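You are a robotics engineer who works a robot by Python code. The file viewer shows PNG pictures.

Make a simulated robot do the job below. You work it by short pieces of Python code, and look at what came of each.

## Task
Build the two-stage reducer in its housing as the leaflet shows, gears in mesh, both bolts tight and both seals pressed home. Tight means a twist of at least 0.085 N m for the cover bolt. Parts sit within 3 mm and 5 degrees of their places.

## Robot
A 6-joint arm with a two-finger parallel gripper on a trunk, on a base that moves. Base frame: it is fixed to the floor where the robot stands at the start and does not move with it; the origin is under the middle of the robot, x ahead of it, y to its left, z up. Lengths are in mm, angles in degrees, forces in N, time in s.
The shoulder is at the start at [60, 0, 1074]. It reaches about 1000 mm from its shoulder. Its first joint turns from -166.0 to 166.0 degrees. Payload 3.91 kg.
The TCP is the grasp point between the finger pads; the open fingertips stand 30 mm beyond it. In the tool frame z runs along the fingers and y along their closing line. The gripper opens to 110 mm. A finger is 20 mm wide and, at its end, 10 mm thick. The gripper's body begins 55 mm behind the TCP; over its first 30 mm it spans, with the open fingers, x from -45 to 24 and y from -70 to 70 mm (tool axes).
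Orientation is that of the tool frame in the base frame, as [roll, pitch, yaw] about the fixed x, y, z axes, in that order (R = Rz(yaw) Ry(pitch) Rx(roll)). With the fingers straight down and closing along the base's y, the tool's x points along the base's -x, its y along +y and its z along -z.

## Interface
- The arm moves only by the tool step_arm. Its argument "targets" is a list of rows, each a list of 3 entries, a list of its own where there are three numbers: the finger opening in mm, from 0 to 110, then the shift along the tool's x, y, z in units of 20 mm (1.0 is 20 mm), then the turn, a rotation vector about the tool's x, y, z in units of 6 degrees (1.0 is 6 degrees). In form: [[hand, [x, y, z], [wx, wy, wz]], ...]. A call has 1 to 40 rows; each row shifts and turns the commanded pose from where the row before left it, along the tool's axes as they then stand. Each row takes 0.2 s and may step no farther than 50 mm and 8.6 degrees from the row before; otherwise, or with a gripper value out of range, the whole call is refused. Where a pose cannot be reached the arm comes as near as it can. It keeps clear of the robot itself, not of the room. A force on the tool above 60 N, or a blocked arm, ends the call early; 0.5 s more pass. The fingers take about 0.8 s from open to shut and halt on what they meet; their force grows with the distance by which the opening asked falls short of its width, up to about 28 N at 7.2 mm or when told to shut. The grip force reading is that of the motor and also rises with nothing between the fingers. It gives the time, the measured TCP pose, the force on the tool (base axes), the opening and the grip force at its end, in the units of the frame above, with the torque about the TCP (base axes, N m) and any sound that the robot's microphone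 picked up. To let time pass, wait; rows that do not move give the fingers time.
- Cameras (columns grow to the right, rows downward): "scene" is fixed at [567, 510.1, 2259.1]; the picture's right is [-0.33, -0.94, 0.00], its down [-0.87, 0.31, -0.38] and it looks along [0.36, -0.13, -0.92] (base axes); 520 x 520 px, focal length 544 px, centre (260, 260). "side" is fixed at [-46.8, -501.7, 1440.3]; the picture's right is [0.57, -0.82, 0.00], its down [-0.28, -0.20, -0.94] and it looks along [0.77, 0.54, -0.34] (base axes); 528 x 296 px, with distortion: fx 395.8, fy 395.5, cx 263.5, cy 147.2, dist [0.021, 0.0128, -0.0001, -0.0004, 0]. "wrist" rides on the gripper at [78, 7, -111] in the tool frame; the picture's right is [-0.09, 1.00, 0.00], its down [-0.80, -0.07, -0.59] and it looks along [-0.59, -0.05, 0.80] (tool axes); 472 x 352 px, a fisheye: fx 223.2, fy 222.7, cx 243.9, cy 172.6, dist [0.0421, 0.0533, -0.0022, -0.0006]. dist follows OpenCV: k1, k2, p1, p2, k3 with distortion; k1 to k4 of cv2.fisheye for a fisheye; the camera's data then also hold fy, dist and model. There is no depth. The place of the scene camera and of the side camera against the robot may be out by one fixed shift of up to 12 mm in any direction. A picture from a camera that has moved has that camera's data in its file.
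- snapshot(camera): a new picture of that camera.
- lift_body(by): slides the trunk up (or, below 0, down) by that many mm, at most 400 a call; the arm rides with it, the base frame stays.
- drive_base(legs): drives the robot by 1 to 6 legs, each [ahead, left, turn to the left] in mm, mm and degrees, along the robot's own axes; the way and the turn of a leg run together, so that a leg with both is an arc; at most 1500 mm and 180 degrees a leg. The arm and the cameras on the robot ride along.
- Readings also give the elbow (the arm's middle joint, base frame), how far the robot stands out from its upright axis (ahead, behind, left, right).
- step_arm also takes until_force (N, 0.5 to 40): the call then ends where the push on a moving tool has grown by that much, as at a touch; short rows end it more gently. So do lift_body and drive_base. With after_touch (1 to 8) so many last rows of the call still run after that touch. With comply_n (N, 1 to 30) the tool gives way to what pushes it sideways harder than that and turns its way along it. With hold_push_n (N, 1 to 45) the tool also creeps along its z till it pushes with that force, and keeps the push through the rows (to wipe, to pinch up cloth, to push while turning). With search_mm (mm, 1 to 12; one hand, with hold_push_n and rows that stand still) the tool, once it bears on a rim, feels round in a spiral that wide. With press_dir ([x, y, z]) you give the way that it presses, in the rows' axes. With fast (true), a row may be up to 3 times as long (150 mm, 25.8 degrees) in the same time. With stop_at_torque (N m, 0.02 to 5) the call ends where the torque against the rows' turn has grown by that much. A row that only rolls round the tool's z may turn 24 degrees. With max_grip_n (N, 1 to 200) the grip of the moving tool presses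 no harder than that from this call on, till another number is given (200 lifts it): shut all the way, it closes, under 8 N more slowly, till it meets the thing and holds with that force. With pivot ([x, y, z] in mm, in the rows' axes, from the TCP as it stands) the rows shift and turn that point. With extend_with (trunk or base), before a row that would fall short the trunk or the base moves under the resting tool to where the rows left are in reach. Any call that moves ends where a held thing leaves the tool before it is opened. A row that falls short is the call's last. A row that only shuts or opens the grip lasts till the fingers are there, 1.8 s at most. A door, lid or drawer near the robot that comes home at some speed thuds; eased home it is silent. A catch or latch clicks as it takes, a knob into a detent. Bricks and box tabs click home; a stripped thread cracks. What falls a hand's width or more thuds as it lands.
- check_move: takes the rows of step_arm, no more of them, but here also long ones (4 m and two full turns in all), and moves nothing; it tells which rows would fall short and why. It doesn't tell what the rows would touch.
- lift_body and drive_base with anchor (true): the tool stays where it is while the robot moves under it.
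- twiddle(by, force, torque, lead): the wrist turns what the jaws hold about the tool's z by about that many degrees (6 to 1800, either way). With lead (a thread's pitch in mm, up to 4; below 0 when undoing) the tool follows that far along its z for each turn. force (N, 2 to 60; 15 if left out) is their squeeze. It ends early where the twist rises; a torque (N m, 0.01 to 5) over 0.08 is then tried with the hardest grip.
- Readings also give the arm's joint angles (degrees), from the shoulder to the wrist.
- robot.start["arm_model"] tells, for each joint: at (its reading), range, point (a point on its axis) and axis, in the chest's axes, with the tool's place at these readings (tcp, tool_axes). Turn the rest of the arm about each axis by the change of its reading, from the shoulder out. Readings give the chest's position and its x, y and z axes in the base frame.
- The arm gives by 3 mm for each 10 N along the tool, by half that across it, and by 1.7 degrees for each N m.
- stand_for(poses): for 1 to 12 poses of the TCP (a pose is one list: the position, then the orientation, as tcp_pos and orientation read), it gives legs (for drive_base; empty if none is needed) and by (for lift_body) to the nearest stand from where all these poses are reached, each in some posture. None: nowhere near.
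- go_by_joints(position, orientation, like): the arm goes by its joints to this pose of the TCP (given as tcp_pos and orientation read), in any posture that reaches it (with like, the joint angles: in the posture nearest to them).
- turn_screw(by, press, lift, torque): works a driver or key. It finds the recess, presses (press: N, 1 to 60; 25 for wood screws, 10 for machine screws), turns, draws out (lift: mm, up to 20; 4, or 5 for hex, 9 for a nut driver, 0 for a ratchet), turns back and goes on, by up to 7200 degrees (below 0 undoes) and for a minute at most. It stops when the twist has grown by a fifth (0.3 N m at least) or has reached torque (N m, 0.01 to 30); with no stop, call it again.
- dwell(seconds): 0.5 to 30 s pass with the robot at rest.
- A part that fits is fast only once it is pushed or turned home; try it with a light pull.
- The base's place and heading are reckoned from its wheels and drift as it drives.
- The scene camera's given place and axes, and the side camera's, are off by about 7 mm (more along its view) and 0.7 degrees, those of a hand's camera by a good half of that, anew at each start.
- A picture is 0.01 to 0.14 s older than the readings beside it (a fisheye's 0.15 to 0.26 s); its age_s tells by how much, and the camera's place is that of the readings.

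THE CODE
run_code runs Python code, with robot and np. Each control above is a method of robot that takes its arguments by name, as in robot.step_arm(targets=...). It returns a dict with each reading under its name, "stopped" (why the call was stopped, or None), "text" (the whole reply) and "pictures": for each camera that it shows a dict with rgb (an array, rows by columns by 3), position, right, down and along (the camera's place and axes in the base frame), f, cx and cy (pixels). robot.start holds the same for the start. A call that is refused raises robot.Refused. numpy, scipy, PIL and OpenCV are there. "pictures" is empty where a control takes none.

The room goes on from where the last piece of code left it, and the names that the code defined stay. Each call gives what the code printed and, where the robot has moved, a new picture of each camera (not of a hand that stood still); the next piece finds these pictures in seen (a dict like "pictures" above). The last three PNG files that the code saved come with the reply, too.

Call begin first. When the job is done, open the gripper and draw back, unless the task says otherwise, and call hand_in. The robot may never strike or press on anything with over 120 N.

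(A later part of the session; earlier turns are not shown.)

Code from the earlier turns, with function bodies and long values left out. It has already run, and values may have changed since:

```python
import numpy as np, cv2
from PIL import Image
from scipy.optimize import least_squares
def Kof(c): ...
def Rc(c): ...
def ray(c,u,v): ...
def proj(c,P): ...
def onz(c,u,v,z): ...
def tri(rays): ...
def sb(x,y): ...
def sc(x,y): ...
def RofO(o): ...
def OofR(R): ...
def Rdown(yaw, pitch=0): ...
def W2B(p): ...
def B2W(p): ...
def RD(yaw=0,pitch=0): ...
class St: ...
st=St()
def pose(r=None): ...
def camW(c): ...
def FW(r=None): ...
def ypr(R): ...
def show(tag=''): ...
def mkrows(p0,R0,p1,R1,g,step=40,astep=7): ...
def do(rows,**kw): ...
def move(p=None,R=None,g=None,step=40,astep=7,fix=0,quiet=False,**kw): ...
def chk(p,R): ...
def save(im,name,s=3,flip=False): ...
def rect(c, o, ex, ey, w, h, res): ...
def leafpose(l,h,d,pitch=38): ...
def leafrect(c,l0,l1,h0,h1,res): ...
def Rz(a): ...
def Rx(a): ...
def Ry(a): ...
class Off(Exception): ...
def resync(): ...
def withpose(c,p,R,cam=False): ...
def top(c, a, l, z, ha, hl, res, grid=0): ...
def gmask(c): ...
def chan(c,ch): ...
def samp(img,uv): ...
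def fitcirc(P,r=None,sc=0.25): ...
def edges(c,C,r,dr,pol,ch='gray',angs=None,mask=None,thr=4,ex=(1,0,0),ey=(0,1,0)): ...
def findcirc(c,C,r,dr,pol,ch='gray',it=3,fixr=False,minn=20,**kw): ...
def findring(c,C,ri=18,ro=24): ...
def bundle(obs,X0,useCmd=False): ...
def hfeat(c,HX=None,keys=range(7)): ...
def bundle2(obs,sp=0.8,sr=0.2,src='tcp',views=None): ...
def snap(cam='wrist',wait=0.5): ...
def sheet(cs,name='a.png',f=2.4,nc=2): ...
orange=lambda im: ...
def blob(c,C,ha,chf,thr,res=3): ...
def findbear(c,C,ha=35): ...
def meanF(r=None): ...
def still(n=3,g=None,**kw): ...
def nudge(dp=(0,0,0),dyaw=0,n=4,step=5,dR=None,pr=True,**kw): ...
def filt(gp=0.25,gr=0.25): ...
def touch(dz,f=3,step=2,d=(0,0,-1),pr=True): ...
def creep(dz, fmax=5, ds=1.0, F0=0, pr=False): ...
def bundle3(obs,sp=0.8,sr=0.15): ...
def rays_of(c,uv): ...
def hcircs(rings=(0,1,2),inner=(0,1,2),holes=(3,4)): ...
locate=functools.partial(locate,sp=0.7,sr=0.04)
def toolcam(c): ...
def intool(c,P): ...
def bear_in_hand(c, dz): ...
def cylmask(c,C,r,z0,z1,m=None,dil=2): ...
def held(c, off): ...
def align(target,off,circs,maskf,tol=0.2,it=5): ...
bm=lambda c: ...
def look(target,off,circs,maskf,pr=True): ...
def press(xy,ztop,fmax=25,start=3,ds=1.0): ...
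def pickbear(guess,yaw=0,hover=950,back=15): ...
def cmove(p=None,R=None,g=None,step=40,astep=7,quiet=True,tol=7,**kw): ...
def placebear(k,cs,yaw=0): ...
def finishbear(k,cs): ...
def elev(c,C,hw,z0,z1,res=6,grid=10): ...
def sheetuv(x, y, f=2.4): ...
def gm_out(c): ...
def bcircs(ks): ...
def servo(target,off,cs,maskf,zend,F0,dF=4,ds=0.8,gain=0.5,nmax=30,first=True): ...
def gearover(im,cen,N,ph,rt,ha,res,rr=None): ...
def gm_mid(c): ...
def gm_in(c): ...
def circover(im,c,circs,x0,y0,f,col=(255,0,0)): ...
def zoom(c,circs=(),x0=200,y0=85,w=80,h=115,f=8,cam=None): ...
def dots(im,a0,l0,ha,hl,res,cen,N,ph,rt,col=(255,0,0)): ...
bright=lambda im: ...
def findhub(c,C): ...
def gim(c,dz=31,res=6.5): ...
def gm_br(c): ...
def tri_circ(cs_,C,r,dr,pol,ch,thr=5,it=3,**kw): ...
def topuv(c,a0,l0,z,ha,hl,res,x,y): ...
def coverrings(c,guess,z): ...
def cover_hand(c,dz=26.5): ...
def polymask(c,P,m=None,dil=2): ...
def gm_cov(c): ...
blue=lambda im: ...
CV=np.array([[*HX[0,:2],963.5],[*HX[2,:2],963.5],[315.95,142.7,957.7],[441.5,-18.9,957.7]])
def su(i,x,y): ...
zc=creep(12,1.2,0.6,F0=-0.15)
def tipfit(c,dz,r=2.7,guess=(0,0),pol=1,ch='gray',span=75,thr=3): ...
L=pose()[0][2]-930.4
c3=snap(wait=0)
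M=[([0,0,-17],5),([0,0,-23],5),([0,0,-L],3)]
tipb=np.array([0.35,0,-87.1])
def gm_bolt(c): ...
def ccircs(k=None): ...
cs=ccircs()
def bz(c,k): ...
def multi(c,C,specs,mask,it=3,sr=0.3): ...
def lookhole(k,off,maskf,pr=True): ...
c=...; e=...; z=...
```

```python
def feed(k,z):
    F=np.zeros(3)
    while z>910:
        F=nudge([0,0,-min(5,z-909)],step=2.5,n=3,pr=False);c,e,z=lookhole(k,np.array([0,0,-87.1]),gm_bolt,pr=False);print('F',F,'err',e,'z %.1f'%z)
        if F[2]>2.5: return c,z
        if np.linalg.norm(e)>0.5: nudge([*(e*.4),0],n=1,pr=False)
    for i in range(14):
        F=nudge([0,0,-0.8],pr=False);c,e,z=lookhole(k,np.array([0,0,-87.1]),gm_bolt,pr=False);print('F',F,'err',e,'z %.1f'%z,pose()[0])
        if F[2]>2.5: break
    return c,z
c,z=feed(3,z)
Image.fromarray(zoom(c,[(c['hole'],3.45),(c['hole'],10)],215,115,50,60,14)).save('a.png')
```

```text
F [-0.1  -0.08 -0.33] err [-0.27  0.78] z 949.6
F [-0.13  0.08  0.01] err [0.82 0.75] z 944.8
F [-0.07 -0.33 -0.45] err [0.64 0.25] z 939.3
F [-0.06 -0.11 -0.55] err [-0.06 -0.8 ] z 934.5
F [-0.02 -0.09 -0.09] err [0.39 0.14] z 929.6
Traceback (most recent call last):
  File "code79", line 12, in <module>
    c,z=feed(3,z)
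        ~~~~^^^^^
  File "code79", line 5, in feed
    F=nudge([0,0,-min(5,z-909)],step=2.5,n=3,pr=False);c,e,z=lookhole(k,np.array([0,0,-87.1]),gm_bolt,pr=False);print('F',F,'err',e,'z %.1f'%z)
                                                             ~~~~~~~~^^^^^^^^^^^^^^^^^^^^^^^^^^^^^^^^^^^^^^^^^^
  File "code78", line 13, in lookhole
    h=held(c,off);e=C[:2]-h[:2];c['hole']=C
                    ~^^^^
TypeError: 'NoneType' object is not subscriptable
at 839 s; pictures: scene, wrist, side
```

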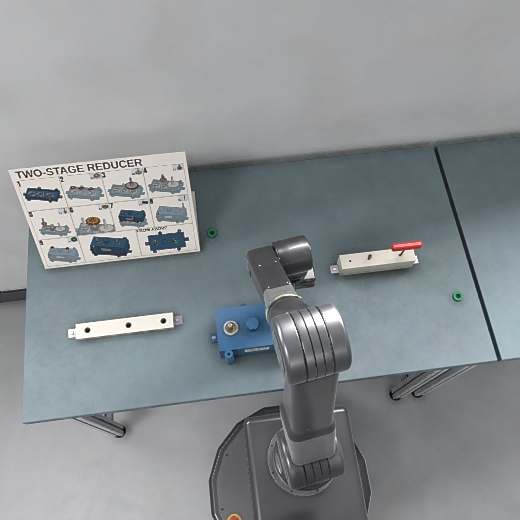

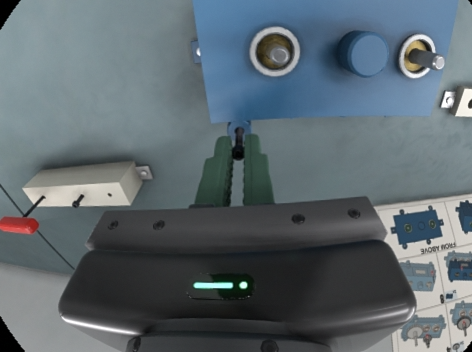

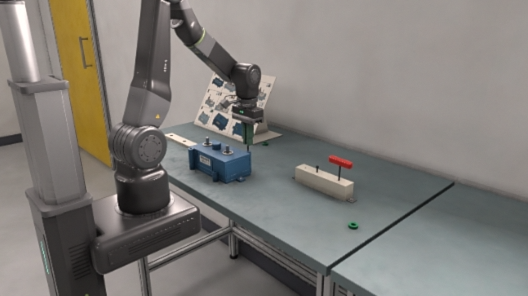

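```python
HOFF={2:np.zeros(3),3:np.array([-0.35,0.35,0])}
def lookb(k,off=(0,0,-87.1)):
    c=snap(wait=0);c=locate(c,ccircs()[:2],gm_bolt(c),pr=False,sr=0.02);h=held(c,off);return c,(CV[k]+HOFF[k]-h)[:2],h[2]
def feed(k):
    c,e,z=lookb(k)
    while z>910:
        F=nudge([*(e*.4),-min(5,z-909)],step=2.5,n=3,pr=False);c,e,z=lookb(k);print('F',F,'err',e,'z %.1f'%z)
        if F[2]>2.5: return c,z
    for i in range(14):
        F=nudge([0,0,-0.8],pr=False);c,e,z=lookb(k);print('F',F,'err',e,'z %.1f'%z,pose()[0])
        if F[2]>2.5: break
    return c,z
c,z=feed(3)
Image.fromarray(zoom(c,[(CV[3],10)],215,115,50,60,14)).save('a.png')
```

```text
F [ 0.23 -0.13  0.25] err [ 0.55 -0.9 ] z 918.7
F [-0.04 -0.29  0.1 ] err [0.05 0.27] z 914.2
F [ 0.06  0.05 -0.01] err [-0.39 -0.11] z 910.3
F [-0.11 -0.01 -0.26] err [ 0.18 -0.54] z 908.3
F [ 0.31 -0.24 -0.25] err [0.69 1.07] z 909.7 [440.5  -18.75 996.8 ]
F [-0.08 -0.18 -0.33] err [0.45 0.45] z 907.6 [440.5  -18.75 995.2 ]
F [ 0.08  0.16 -0.36] err [-0.39 -0.26] z 904.8 [441.26 -19.4  994.3 ]
F [ 0.04  0.23 -0.29] err [-0.22 -0.57] z 904.2 [441.   -19.15 993.8 ]
F [0.34 0.07 0.  ] err [0.5  0.17] z 903.5 [441.21 -18.69 991.4 ]
F [ 0.26  0.17 -0.35] err [ 0.55 -0.26] z 902.7 [441.07 -18.52 990.9 ]
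F [ 0.   -0.11 -0.46] err [ 0.47 -0.47] z 901.9 [440.04 -18.03 991.9 ]
F [ 0.25  0.3  -0.43] err [0.11 0.24] z 900.8 [441.52 -18.73 989.7 ]
F [-0.11  0.06 -0.17] err [0.02 0.13] z 900.7 [441.52 -18.73 989.7 ]
F [0.   0.16 1.04] err [0.45 0.04] z 899.7 [439.3  -19.32 989.3 ]
F [ 0.63 -0.38  3.91] err [0.39 0.48] z 900.4 [439.18 -19.24 989.2 ]
at 856 s; pictures: scene, wrist, side, a.png
```

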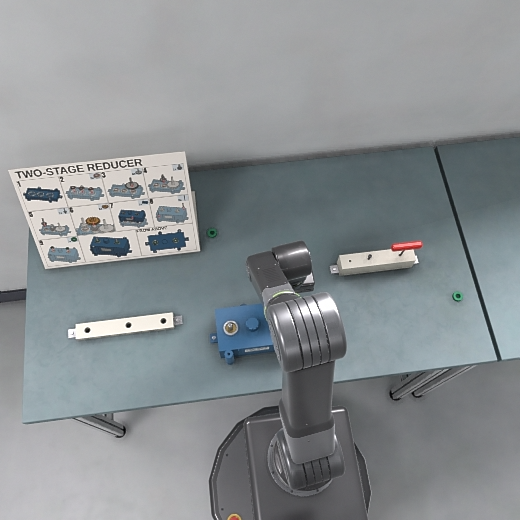

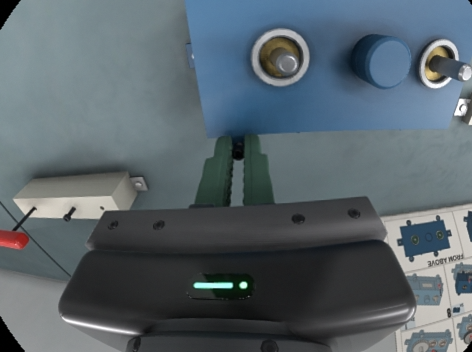

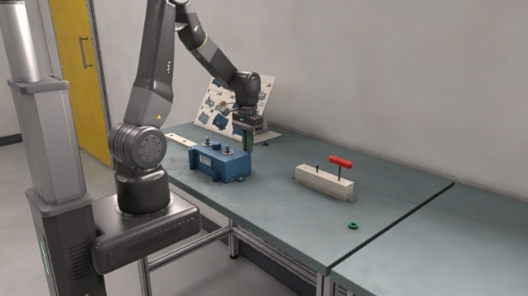

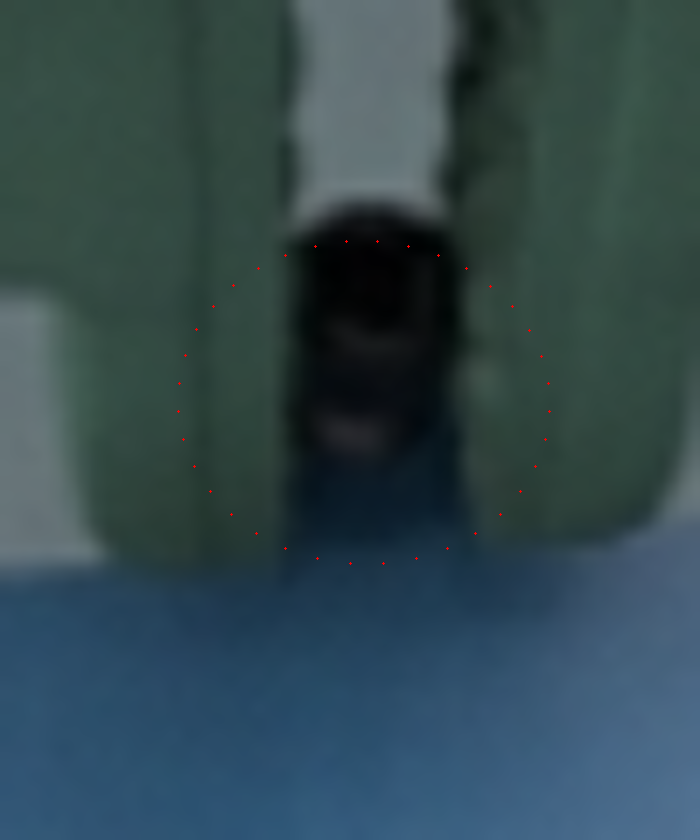

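```python
nudge([0,0,1.5]);still(5,g=24);show();c1=snap(wait=0);nudge([0,0,30],step=8)
cmove([470,-60,1030],RD(90),g=50);c=snap();c=locate(c,ccircs(),pr=True,sr=0.02);e1=elev(c,CV[3],15,945,985,16,5)
cmove([441,-20,1030],Rz(90)@RD(0,35));c=snap();c=locate(c,ccircs()[:2],pr=True,sr=0.02);e2=elev(c,CV[3],15,945,985,16,5)
Image.fromarray(np.hstack([e1,e2])).save('a.png')
```

```text
cmd [439.51 -20.13 989.97] yaw -0.0 meas [441.54 -19.75 989.4 ] F [ 0.16  0.13 -0.25] T [-0.01 -0.04  0.  ] w 8.7
 p [441.4  -19.57 988.9 ] ypr [ 0.1 -0.3  0.2] F [-0.26  0.25  0.4 ] T [-0.06 -0.01 -0.03] w 23.5 gf 0.0 stop None mean force: [0.17, 0.23, -0.16] | joints allow a turn about the tool's z of: [160.0, -180.0]
cmd [ 439.51  -20.13 1019.97] yaw -0.0 meas [ 441.41  -20.08 1019.3 ] F [-0.3  -0.13 -0.16] T [ 0.01  0.03 -0.01] w 23.5
locate: d [ 0.5   0.01 -0.01 -0.   -0.   -0.  ] n [64] med 0.17 vis-cmd [ 2.92  0.88 -2.01]
locate: d [ 0.27  0.24 -0.57 -0.01 -0.01 -0.  ] n [64] med 0.21 vis-cmd [ 2.63 -0.33 -0.97]
at 866 s; pictures: scene, wrist, side, a.png
```

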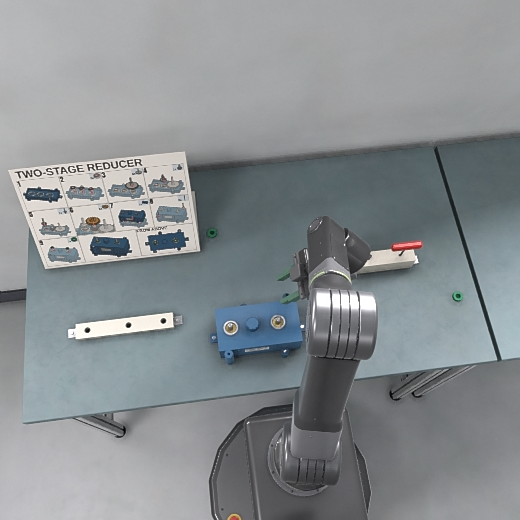

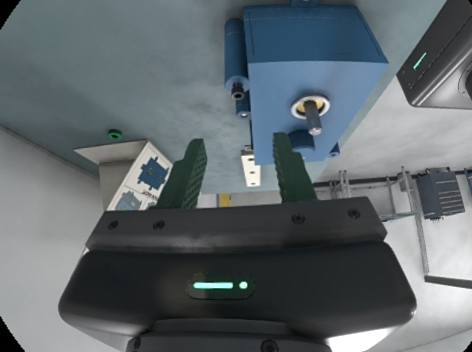

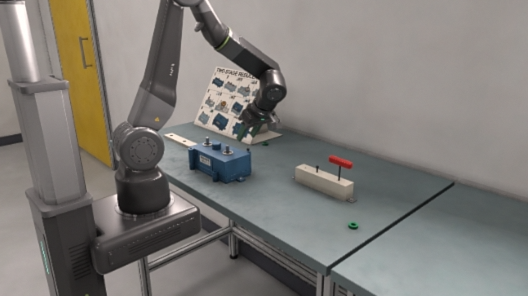

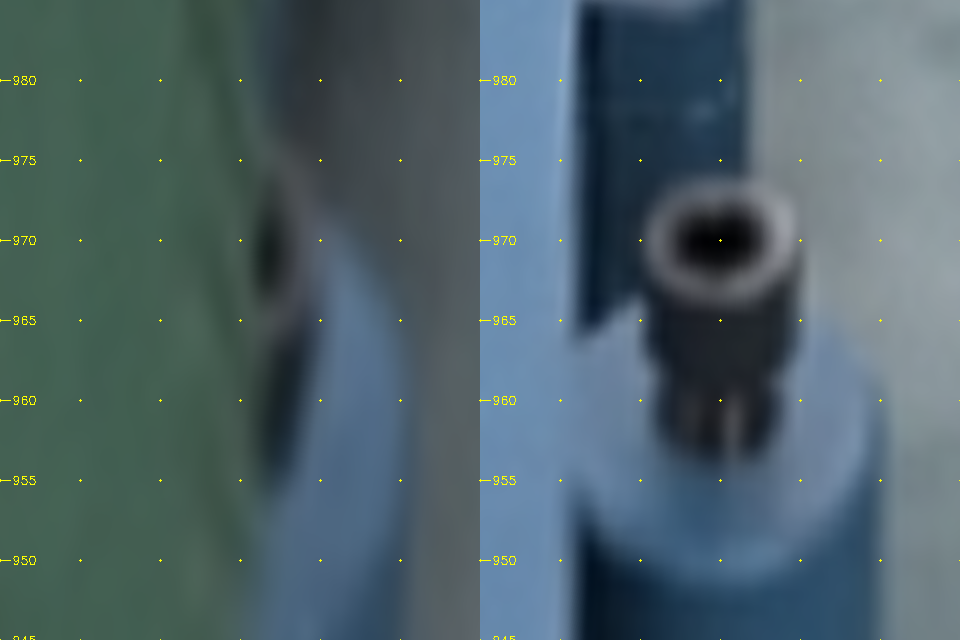

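```python
cmove([470,-60,1050],RD(45),g=24);cmove([526.2,-254.5,1040],RD(0));cmove([526.2,-254.5,990],step=10);cmove([526.2,-254.5,968],step=5);still(4);show();c=snap(wait=0)
def headfit(c,dz):
    t=toolcam(c);C,n=multi(t,[0,0,-dz],[(4.8,2.2,1,'gray',4,np.arange(-90,91,10))],gmask(c)&False);return C
C=headfit(c,17.3);print(C)
M=[([0,0,-17.3],5),([0,0,-23.3],5),([0,0,-37.5],3)]
Image.fromarray(zoom(c,M,215,120,50,55,16,cam=toolcam(c))).save('a.png')
```

```text
p [ 526.84 -253.58  967.6 ] ypr [0.1 0.2 0.3] F [-0.24  0.15  0.1 ] T [ 0.   -0.01 -0.01] w 23.8 gf 0.0 stop None mean force: [-0.2, 0.08, 0.12] | joints allow a turn about the tool's z of: [190.0, -150.0]
[  1.03  -0.82 -17.3 ]
at 875 s; pictures: scene, wrist, side, a.png
```

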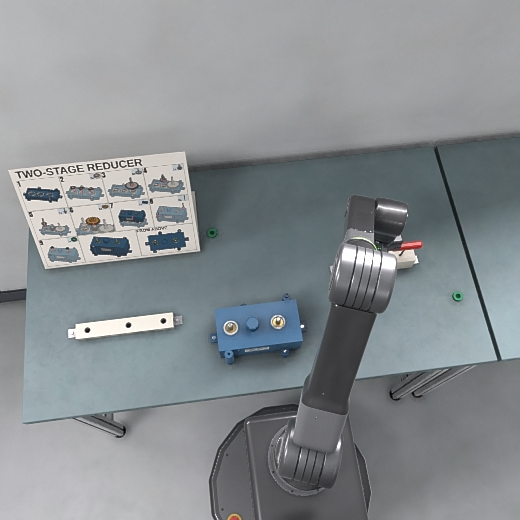

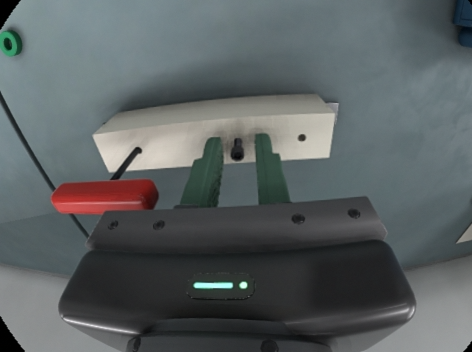

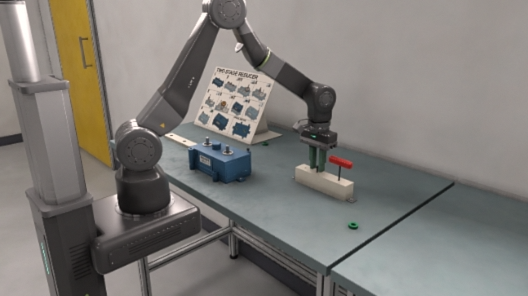

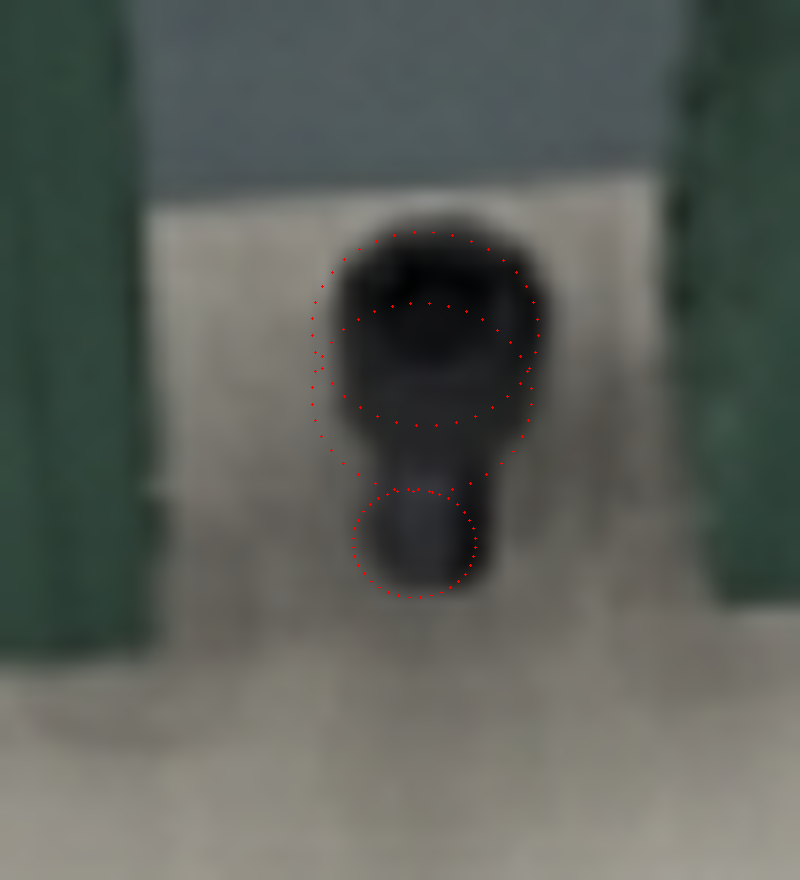

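```python
nudge([0.5,-0.8,0]);c0=snap(wait=0);print(headfit(c0,17.3));still(7,g=0,max_grip_n=18);show()
for i in range(2): nudge([0,0,9],step=3)
for i in range(2): nudge([0,0,21],step=4)
nudge([0,22,0]);nudge([0,0,-7]);zc=creep(12,1.2,0.6,F0=-0.15)
L=pose()[0][2]-930.4;print('tip dz',L,zc-930.4)
nudge([0,0,5]);c3=snap(wait=0);tf=tipfit(c3,L);print(tf)
M=[([0,0,-17],5),([0,0,-23],5),([0,0,-L],3)]
Image.fromarray(zoom(c3,M,220,95,36,75,14,cam=toolcam(c3))).save('a.png')
```

```text
cmd [ 526.7 -255.3  968. ] yaw 0.0 meas [ 525.81 -254.94  967.7 ] F [ 0.02 -0.1   0.03] T [-0.03 -0.04  0.  ] w 23.8
[ -0.3  -0.  -17.3]
 p [ 526.16 -254.66  967.3 ] ypr [ 0.1 -0.1 -0.1] F [-0.4   0.42  0.  ] T [0.   0.   0.02] w 8.6 gf 18.8 stop None mean force: [-0.22, 0.03, -0.08] | joints allow a turn about the tool's z of: [190.0, -150.0]
cmd [ 526.7 -255.3  977. ] yaw 0.0 meas [ 528.79 -255.    976.5 ] F [ 0.01  0.04 -0.26] T [0.04 0.02 0.01] w 8.6
cmd [ 526.7 -255.3  986. ] yaw 0.0 meas [ 526.9  -253.37  984.5 ] F [-0.16 -0.08 -0.3 ] T [ 0.03  0.02 -0.02] w 8.6
cmd [ 526.7 -255.3 1007. ] yaw 0.0 meas [ 528.14 -254.83 1006.6 ] F [0.02 0.29 0.  ] T [-0.    0.01 -0.03] w 8.6
cmd [ 526.7 -255.3 1028. ] yaw 0.0 meas [ 526.59 -253.84 1027.4 ] F [ 0.04 -0.13 -0.15] T [-0.    0.02  0.01] w 8.6
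cmd [ 526.7 -233.3 1028. ] yaw 0.0 meas [ 527.42 -233.39 1028.6 ] F [-0.25 -0.29 -0.16] T [0.03 0.03 0.03] w 8.6
cmd [ 526.7 -233.3 1021. ] yaw 0.0 meas [ 527.16 -231.29 1021.2 ] F [ 0.06 -0.13 -0.03] T [-0.    0.01 -0.02] w 8.6
contact cmd z 1016.7 meas [ 528.13 -232.41 1016.  ] F [-0.16  0.67  1.98]
tip dz 85.60000000000002 86.33249999999987
cmd [ 526.7 -233.3 1021.2] yaw 0.0 meas [ 527.87 -233.09 1021.7 ] F [ 0.11 -0.14 -0.31] T [-0.   -0.03  0.  ] w 8.6
(array([ -1.15,   0.39, -85.6 ]), np.float64(2.718409806149556), 19)
at 897 s; pictures: scene, wrist, side, a.png
```

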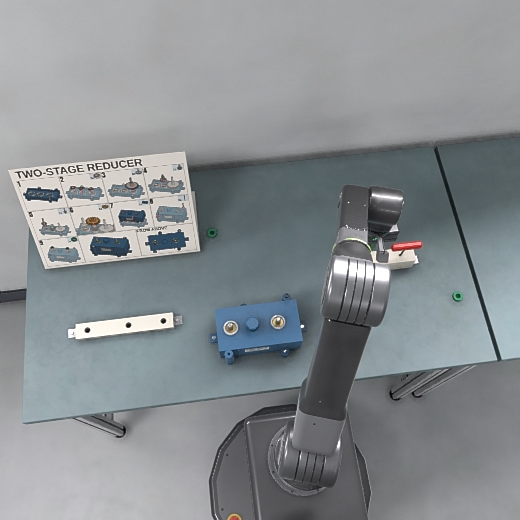

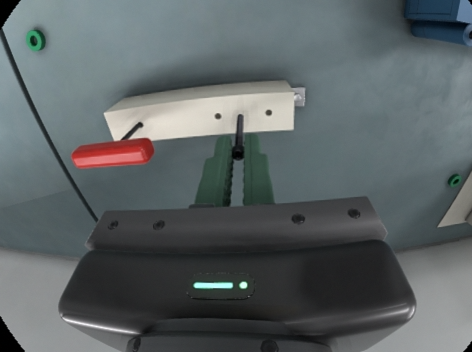

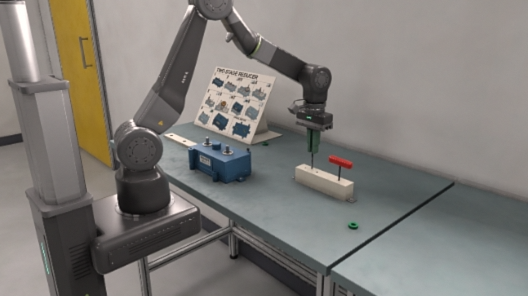

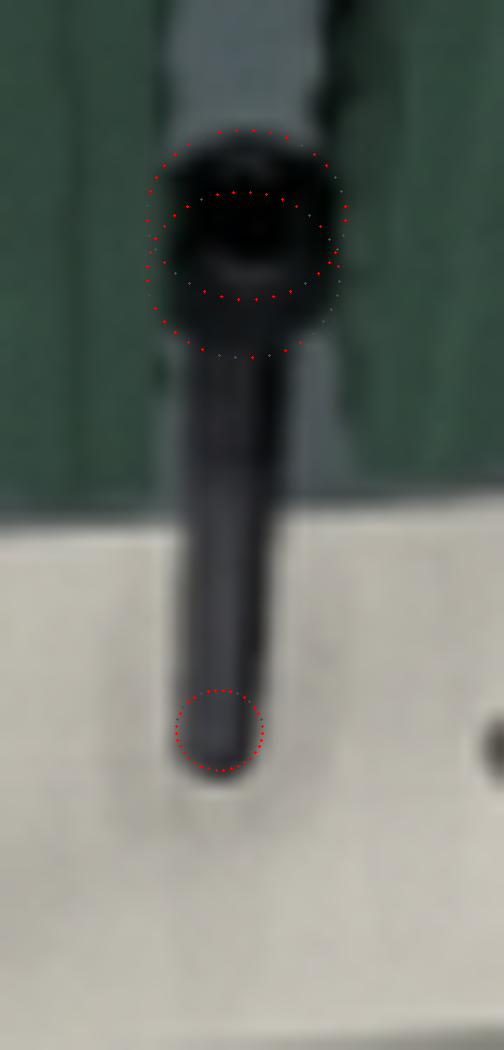

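```python
tipb=np.array([-1.0,0.35,-86.8])
cmove([526,-233,1090],step=12);cmove([420,60,1090],RD(85),step=20);cmove([CV[2,0],CV[2,1],1090],RD(170),step=20);cmove([CV[2,0],CV[2,1],1055],RD(180),step=6);still(4);print(st.r['joint angles'])
c,e,z=lookhole(2,tipb,gm_bolt);nudge([*e,-1],pr=False);c,e,z=lookhole(2,tipb,gm_bolt)
Image.fromarray(zoom(c,[(c['hole'],3.45),(c['hole'],10)],220,90,40,50,18)).save('a.png')
```

```text
[-42.7, 9.0, 0.0, 115.7, 0.1, 55.3, -137.8]
   hole [-0.21 -0.29] [12, 19] err [-1.11 -0.02] z 967.2
   hole [ 0.03 -0.15] [16, 19] err [0.11 0.54] z 966.2
at 910 s; pictures: scene, wrist, side, a.png
```

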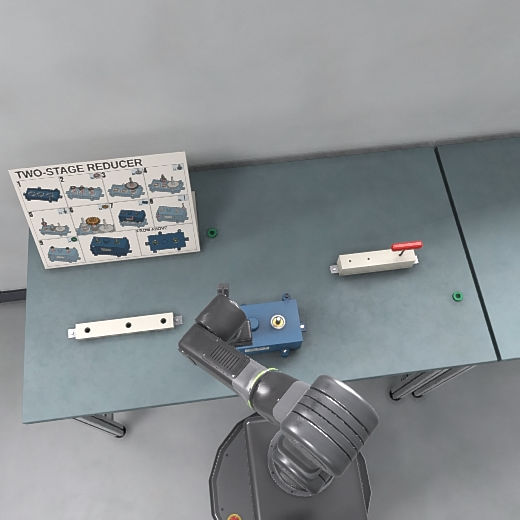

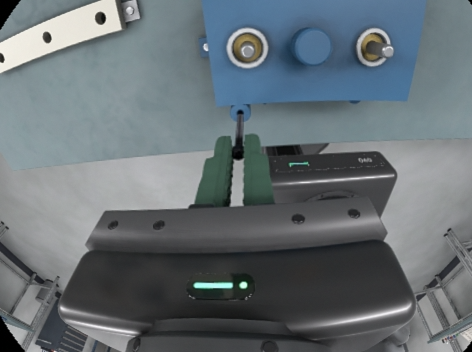

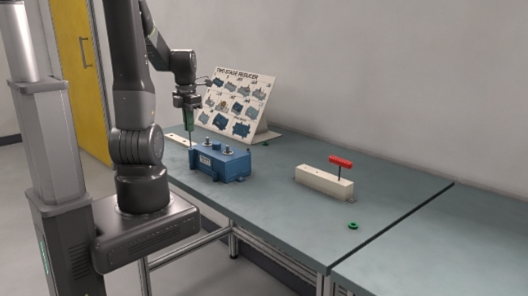

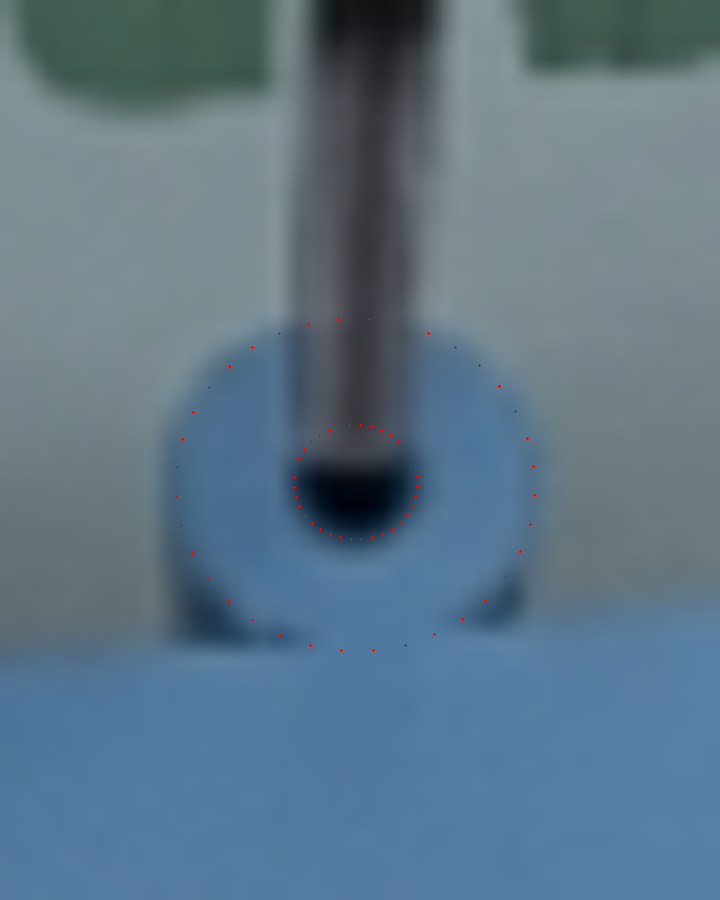

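```python
for i in range(18):
    F=nudge([*(e*0.4),-0.8],pr=False);print('F',F,end='');c,e,z=lookhole(2,tipb,gm_bolt)
    if F[2]>1.5 or z<954.5: break
if F[2]<1.5:
    HOFF[2]=np.array([0,-0.2,0]);c,z=feed(2)
Image.fromarray(zoom(c,[(CV[2],10)],215,95,50,80,10)).save('a.png')
```

```text
F [ 0.09  0.26 -0.06]   hole [-0.28 -0.29] [10, 19] err [-0.24 -0.01] z 964.8
F [-0.02 -0.06 -0.32]   hole [-0.25 -0.22] [12, 19] err [-0.2   0.06] z 964.8
F [ 0.02  0.06 -0.15]   hole [-0.15 -0.32] [4, 18] err [-0.11 -0.09] z 962.9
F [-0.05  0.28 -0.42]   hole [-0.25 -0.2 ] [10, 19] err [-0.21  0.04] z 962.9
F [-0.09 -0.2  -0.1 ]   hole [ 0.09 -0.4 ] [18] err [0.18 0.48] z 961.8
F [-0.1   0.26 -0.25]   hole [-0.2  -0.25] [8, 18] err [ 0.29 -0.24] z 961.3
F [-0.17  0.14 -0.12]   hole [ 0.21 -0.39] [18] err [ 0.69 -0.51] z 960.3
F [ 0.03 -0.05  0.12]   hole [ 0.23 -0.46] [18] err [ 0.08 -0.5 ] z 959.8
F [-0.04  0.13 -0.09]   hole [-0.07 -0.24] [18] err [-0.17  0.32] z 958.5
F [-0.17 -0.24 -0.36]   hole [ 0.19 -0.37] [18] err [ 0.02 -0.29] z 957.3
F [-0.37  0.21 -0.23]   hole [-0.19 -0.32] [18] err [-0.31  0.37] z 957.0
F [ 0.11 -0.06 -0.16]   hole [-0.33 -0.35] [18] err [-0.49  0.34] z 957.0
F [-0.    0.15 -0.22]   hole [-0.29 -0.37] [18] err [-0.52  0.46] z 955.4
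F [ 0.18  0.34 -0.06]   hole [ 0.   -0.39] [18] err [-0.33 -0.06] z 954.2
F [-0.16  0.05 -0.25] err [0.46 0.14] z 948.9
F [ 0.08 -0.02 -0.23] err [ 0.27 -0.28] z 943.9
F [ 0.09  0.17 -0.29] err [0.57 0.16] z 938.9
F [-0.18 -0.27 -0.11] err [ 0.21 -0.86] z 934.4
F [ 0.08 -0.2  -0.3 ] err [ 0.06 -0.29] z 928.1
F [-0.39 -0.32  0.31] err [-0.01 -0.55] z 923.4
F [-0.38  0.16 -0.21] err [-0.06  0.15] z 919.2
F [-0.56 -0.09  0.12] err [0.11 0.69] z 914.0
F [ 0.02  0.05 -0.17] err [ 0.41 -0.13] z 908.3
F [-0.07  0.09 -0.42] err [0.38 0.36] z 908.1 [315.85 142.14 996.  ]
F [ 0.05  0.04 -0.42] err [ 0.2  -0.15] z 906.8 [315.22 143.13 994.6 ]
F [-0.   -0.09 -0.34] err [1.11 0.22] z 905.4 [314.78 142.31 993.  ]
F [ 0.01 -0.17 -0.05] err [0.84 0.18] z 904.8 [314.79 141.81 992.7 ]
F [-0.24 -0.03 -0.12] err [0.56 0.14] z 904.1 [315.2 142.3 992. ]
F [ 0.04  0.13 -0.24] err [0.56 0.13] z 904.1 [315.2 142.3 992. ]
F [ 0.36  0.19 -0.02] err [0.35 0.37] z 903.1 [315.54 142.58 990.6 ]
F [-0.22  0.03 -0.47] err [0.04 0.32] z 902.4 [315.48 142.88 990.7 ]
F [-0.11 -0.13 -0.15] err [0.03 0.31] z 902.4 [315.48 142.88 990.8 ]
F [-0.37 -0.38 -0.26] err [-0.   -0.17] z 901.1 [315.88 142.45 988.7 ]
F [-0.91 -1.32  3.29] err [-0.01 -0.31] z 901.0 [315.81 142.75 988.5 ]
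at 950 s; pictures: scene, wrist, side, a.png
```

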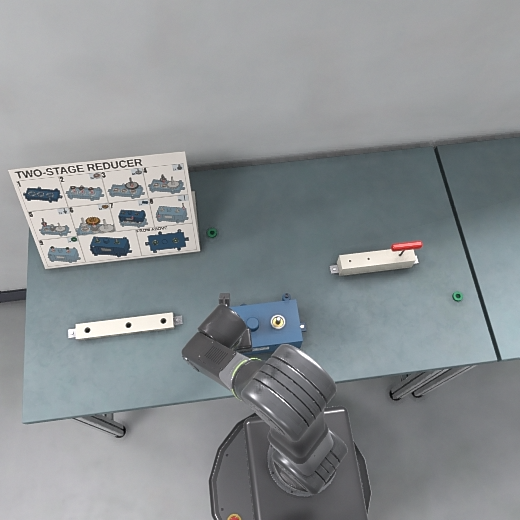

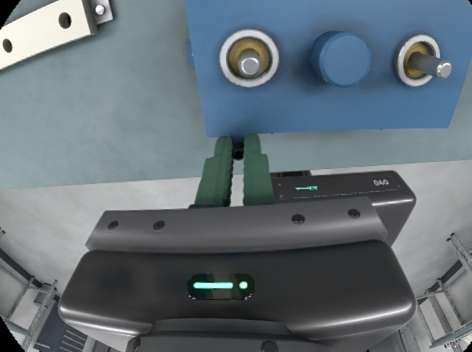

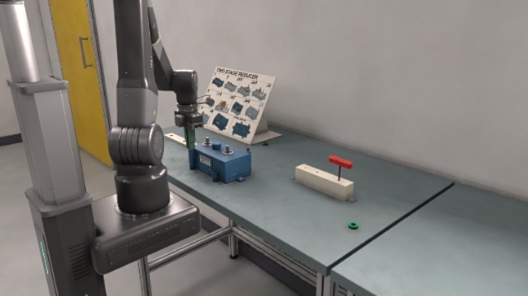

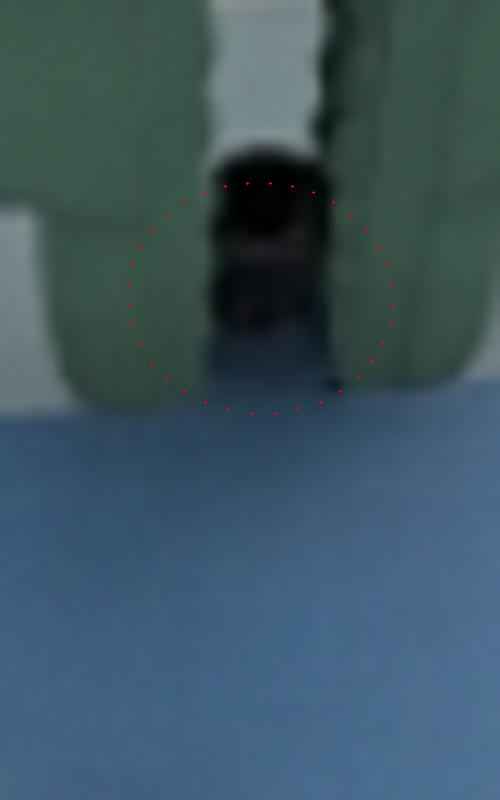

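```python
nudge([0,0,1.5]);still(5,g=18);nudge([0,0,2.7]);c0=snap(wait=0);print(headfit(c0,21.5))
st.r=robot.twiddle(by=720,force=15,lead=1.0);print(st.r['text']);st.grip=st.r['grip_width'];print(pose()[0],ypr(pose()[1]))
```

```text
cmd [315.4  142.64 990.5 ] yaw 180.0 meas [316.89 142.98 989.6 ] F [-0.79 -0.91  0.13] T [-0.01 -0.01 -0.01] w 8.6
cmd [315.4  142.64 993.2 ] yaw 180.0 meas [315.79 141.92 991.  ] F [-0.07  0.17 -0.19] T [-0.01  0.02  0.02] w 17.6
[ -1.26   0.78 -21.5 ]
time: 990.5
tcp_pos: [878.8, 455.0, 988.6]
orientation: [-179.9, 0.5, 166.9]
ft_force: [-0.6, -0.2, -0.2]
mean force: [0.03, -0.43, 0.15]
torque: [0.02, -0.01, -0.02]
grip_width: 16.7
grasp_force: 0.0
joint angles: [-42.9, 17.9, 0.0, 121.0, -0.5, 40.8, 43.3]
elbow: [668.4, 411.2, 1496.7]
trunk travel left (down, up): [-489.0, 51.0]
robot x, y, heading: [539.6, 382.5, -13.0]
stands out: [364.0, 280.0, 280.0, 280.0]
chest position: [540.6, 382.4, 1074.1]
chest axes: [[0.9743, -0.2252, -0.0002], [0.2252, 0.9743, -0.0005], [0.0003, 0.0005, 1.0]]
fingers rolled: 720.0
strokes: 5
[315.91 143.69 988.6 ] [-0.7  0.5 -0.1]
at 991 s; pictures: scene, wrist, side
```

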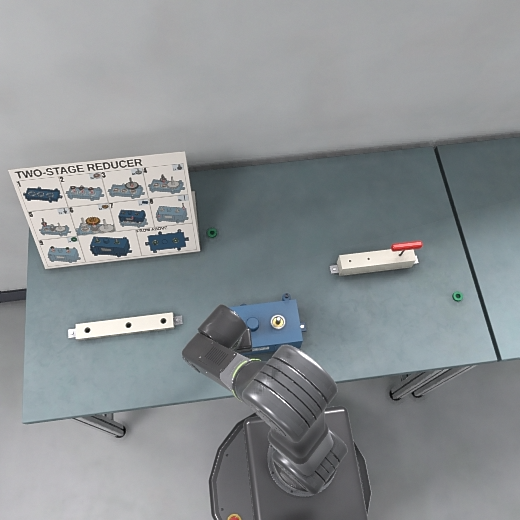

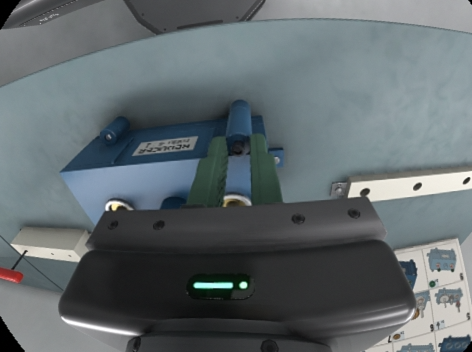

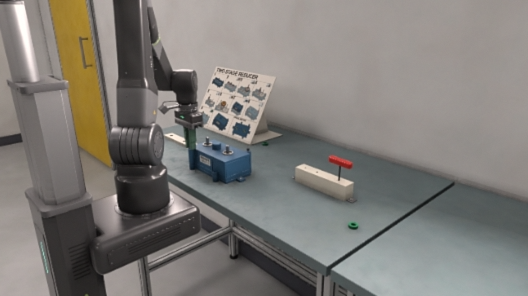

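```python
def resync2():
    pm,Rm=pose();st.cp=pm.copy();st.cR=Rm
resync2();nudge([0,0,45],step=10)
def sideview(k):
    yaw=-90 if k==2 else 90
    cmove([CV[k,0],CV[k,1],1035],RD(yaw),g=50);cmove([CV[k,0],CV[k,1]+(10 if k==2 else -10),1028],Rz(yaw)@RD(0,38));c=snap()
    c=locate(c,ccircs()[:2],pr=False,sr=0.02);e=elev(c,CV[k],15,945,980,16,5);cmove([CV[k,0],CV[k,1],1035],RD(yaw));return e
e1=sideview(2);Image.fromarray(e1).save('a.png')
```

```text
cmd [ 315.91  143.69 1033.6 ] yaw -0.7 meas [ 318.2   143.99 1035.7 ] F [-0.11 -0.36 -0.1 ] T [ 0.02 -0.01  0.  ] w 16.7
at 999 s; pictures: scene, wrist, side, a.png
```

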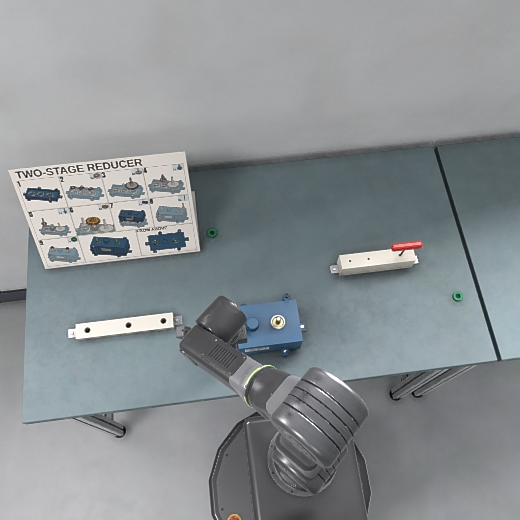

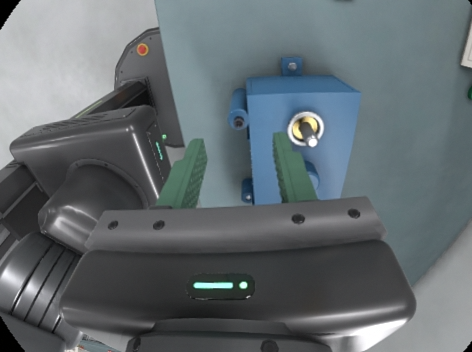

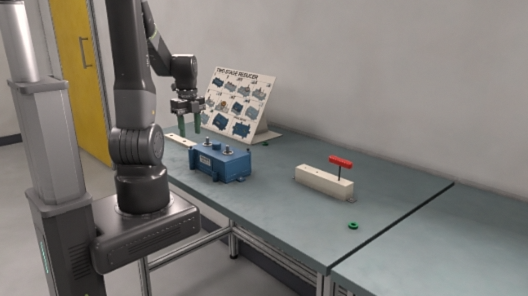

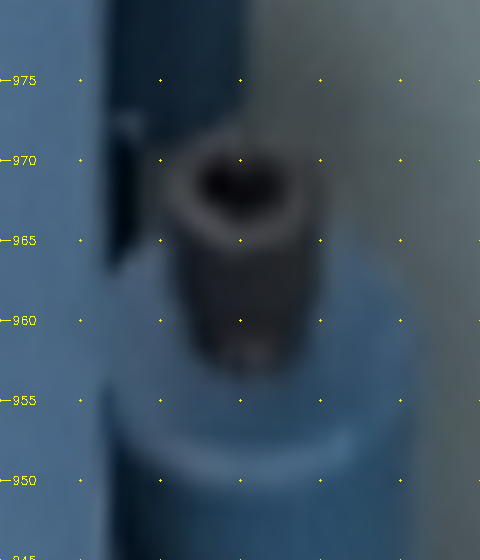

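```python
def onhead(k,yaw=0):
    cmove([CV[k,0],CV[k,1],1030],RD(yaw),g=20);cmove([CV[k,0],CV[k,1],1005],step=6);still(4)
    def err():
        c=snap(wait=0);cc=locate(c,ccircs()[:2],gm_sh(c),pr=False,sr=0.02);e=(CV[k]+HOFF[k]-cc['vt'][0])[:2];print('err',e,'z %.1f'%cc['vt'][0][2],[len(x[2]) for x in cc['E']]);return e,cc
    e,c=err();nudge([*e,-12],step=3,pr=False);e,c=err();nudge([*e*.6,0],pr=False)
    zc=creep(8,2,0.7);nudge([0,0,zc+1.5-st.cp[2]]);return err()
def gm_sh(c):
    m=None
    for j in (0,1): m=cylmask(c,CV[j],7,960,988,m)
    return m
cmove([CV[2,0],CV[2,1],1035],RD(45))
e,c=onhead(2,180)
Image.fromarray(zoom(c,[(CV[2]+[0,0,10.6],5),(CV[2],10)],215,115,50,60,12)).save('a.png')
```

```text
err [-2.03  1.29] z 1006.4 [72, 57]
err [ 0.45 -0.6 ] z 994.1 [72, 57]
contact cmd z 987.0 meas [313.63 141.96 988.6 ] F [-0.7  -1.05  3.95]
cmd [314.19 143.63 988.49] yaw 180.0 meas [315.74 142.63 990.  ] F [-0.4   0.01 -0.03] T [ 0.   -0.02 -0.04] w 19.7
err [0.8  0.31] z 989.7 [72, 58]
at 1024 s; pictures: scene, wrist, side, a.png
```

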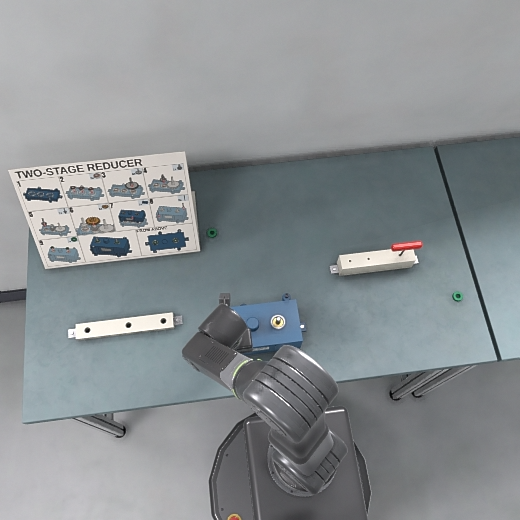

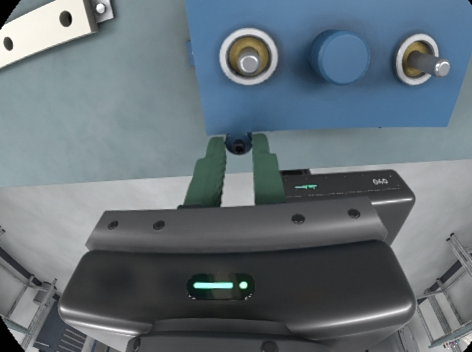

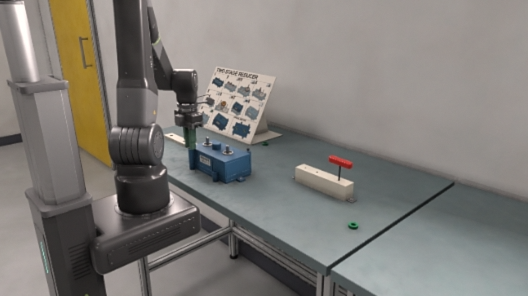

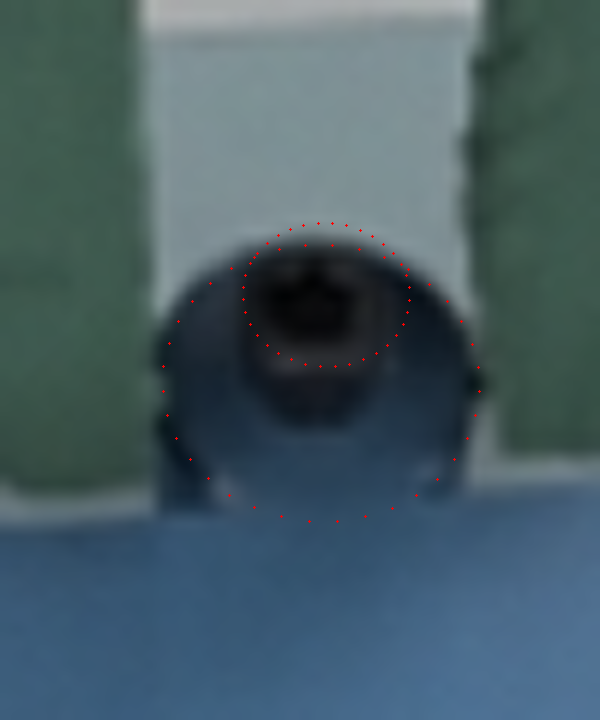

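```python
nudge([0.9,-0.2,0])
st.r=robot.twiddle(by=1800,force=15,lead=0.1,torque=0.13);print(st.r['text']);st.grip=st.r['grip_width'];print(pose()[0],ypr(pose()[1]))
```

```text
cmd [315.09 143.43 988.49] yaw 180.0 meas [315.74 142.63 990.  ] F [ 0.11 -0.17 -0.08] T [-0.    0.01  0.  ] w 19.7
time: 1084.7
tcp_pos: [878.5, 453.0, 991.2]
orientation: [-179.3, 0.5, 56.7]
ft_force: [-0.2, -1.0, -0.5]
mean force: [-0.27, -0.26, 0.16]
torque: [0.0, -0.02, -0.02]
grip_width: 15.8
grasp_force: 0.2
joint angles: [-42.3, 18.2, 0.0, 120.0, 0.6, 42.5, 152.1]
elbow: [675.1, 410.5, 1498.0]
trunk travel left (down, up): [-489.0, 51.0]
robot x, y, heading: [539.6, 382.5, -13.0]
stands out: [377.0, 280.0, 280.0, 280.0]
chest position: [539.9, 383.2, 1074.1]
chest axes: [[0.9743, -0.2252, -0.0002], [0.2252, 0.9743, -0.0005], [0.0003, 0.0005, 1.0]]
fingers rolled: 1190.0
strokes: 7
[316.05 141.67 991.2 ] [-110.9    0.5   -0.7]
at 1085 s; pictures: scene, wrist, side
```

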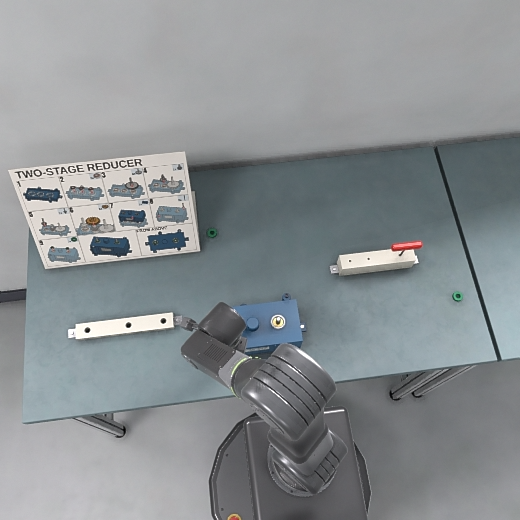

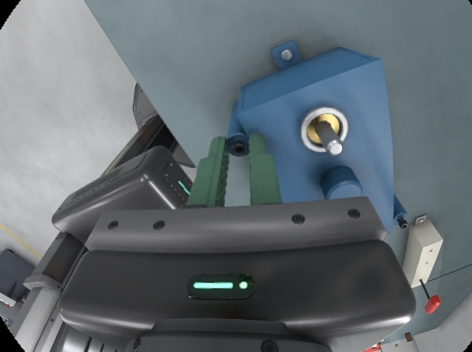

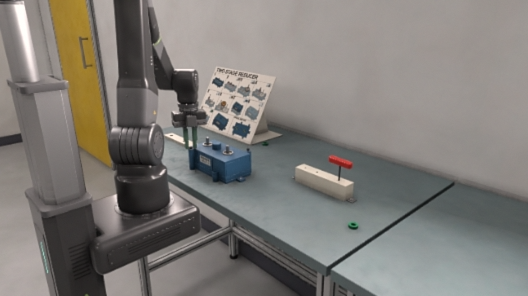

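```python
print(st.r['stopped'])
c=snap(wait=0);c['cmd']=pose();cc=locate(c,ccircs()[:2],gm_sh(c),sr=0.02);print(cc['vt'][0])
st.r=robot.twiddle(by=1080,force=15,lead=0.1,torque=0.13);print(st.r['text']);st.grip=st.r['grip_width'];print(pose()[0],ypr(pose()[1]))
```

```text
None
locate: d [ 0.38  1.27 -1.11  0.    0.    0.  ] n [58] med 0.16 vis-cmd [ 0.38  1.27 -1.11]
[316.43 142.94 990.09]
time: 1148.6
tcp_pos: [879.0, 452.0, 992.1]
orientation: [-179.2, 0.2, 56.4]
ft_force: [-0.5, 1.0, -0.9]
mean force: [-0.29, -0.17, -0.35]
torque: [-0.02, 0.02, 0.01]
grip_width: 15.8
grasp_force: 0.0
joint angles: [-41.9, 17.7, 0.0, 120.1, 0.9, 42.8, 151.7]
elbow: [669.4, 409.4, 1499.2]
trunk travel left (down, up): [-489.0, 51.0]
robot x, y, heading: [539.5, 382.5, -13.0]
stands out: [377.0, 280.0, 280.0, 280.0]
chest position: [539.9, 383.2, 1074.1]
chest axes: [[0.9743, -0.2252, -0.0002], [0.2252, 0.9743, -0.0005], [0.0003, 0.0005, 1.0]]
fingers rolled: 900.0
strokes: 6
[316.75 140.8  992.1 ] [-111.2    0.2   -0.8]
at 1149 s; pictures: scene, wrist, side
```

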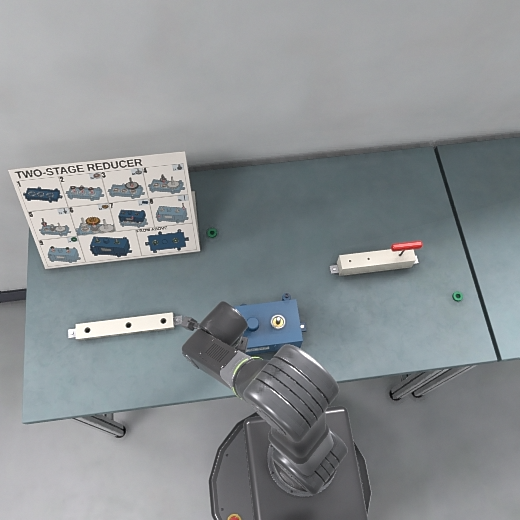

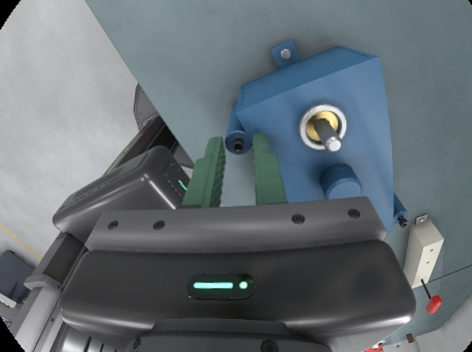

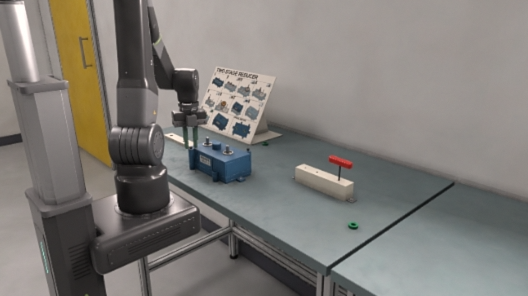

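```python
resync2();nudge([0,0,42],step=10);e2=sideview(2);Image.fromarray(np.hstack([e1,e2])).save('a.png')
```

```text
cmd [ 316.75  140.8  1034.1 ] yaw -111.2 meas [ 316.86  141.24 1035.1 ] F [0.18 0.07 0.07] T [ 0.    0.   -0.04] w 15.8
at 1156 s; pictures: scene, wrist, side, a.png
```

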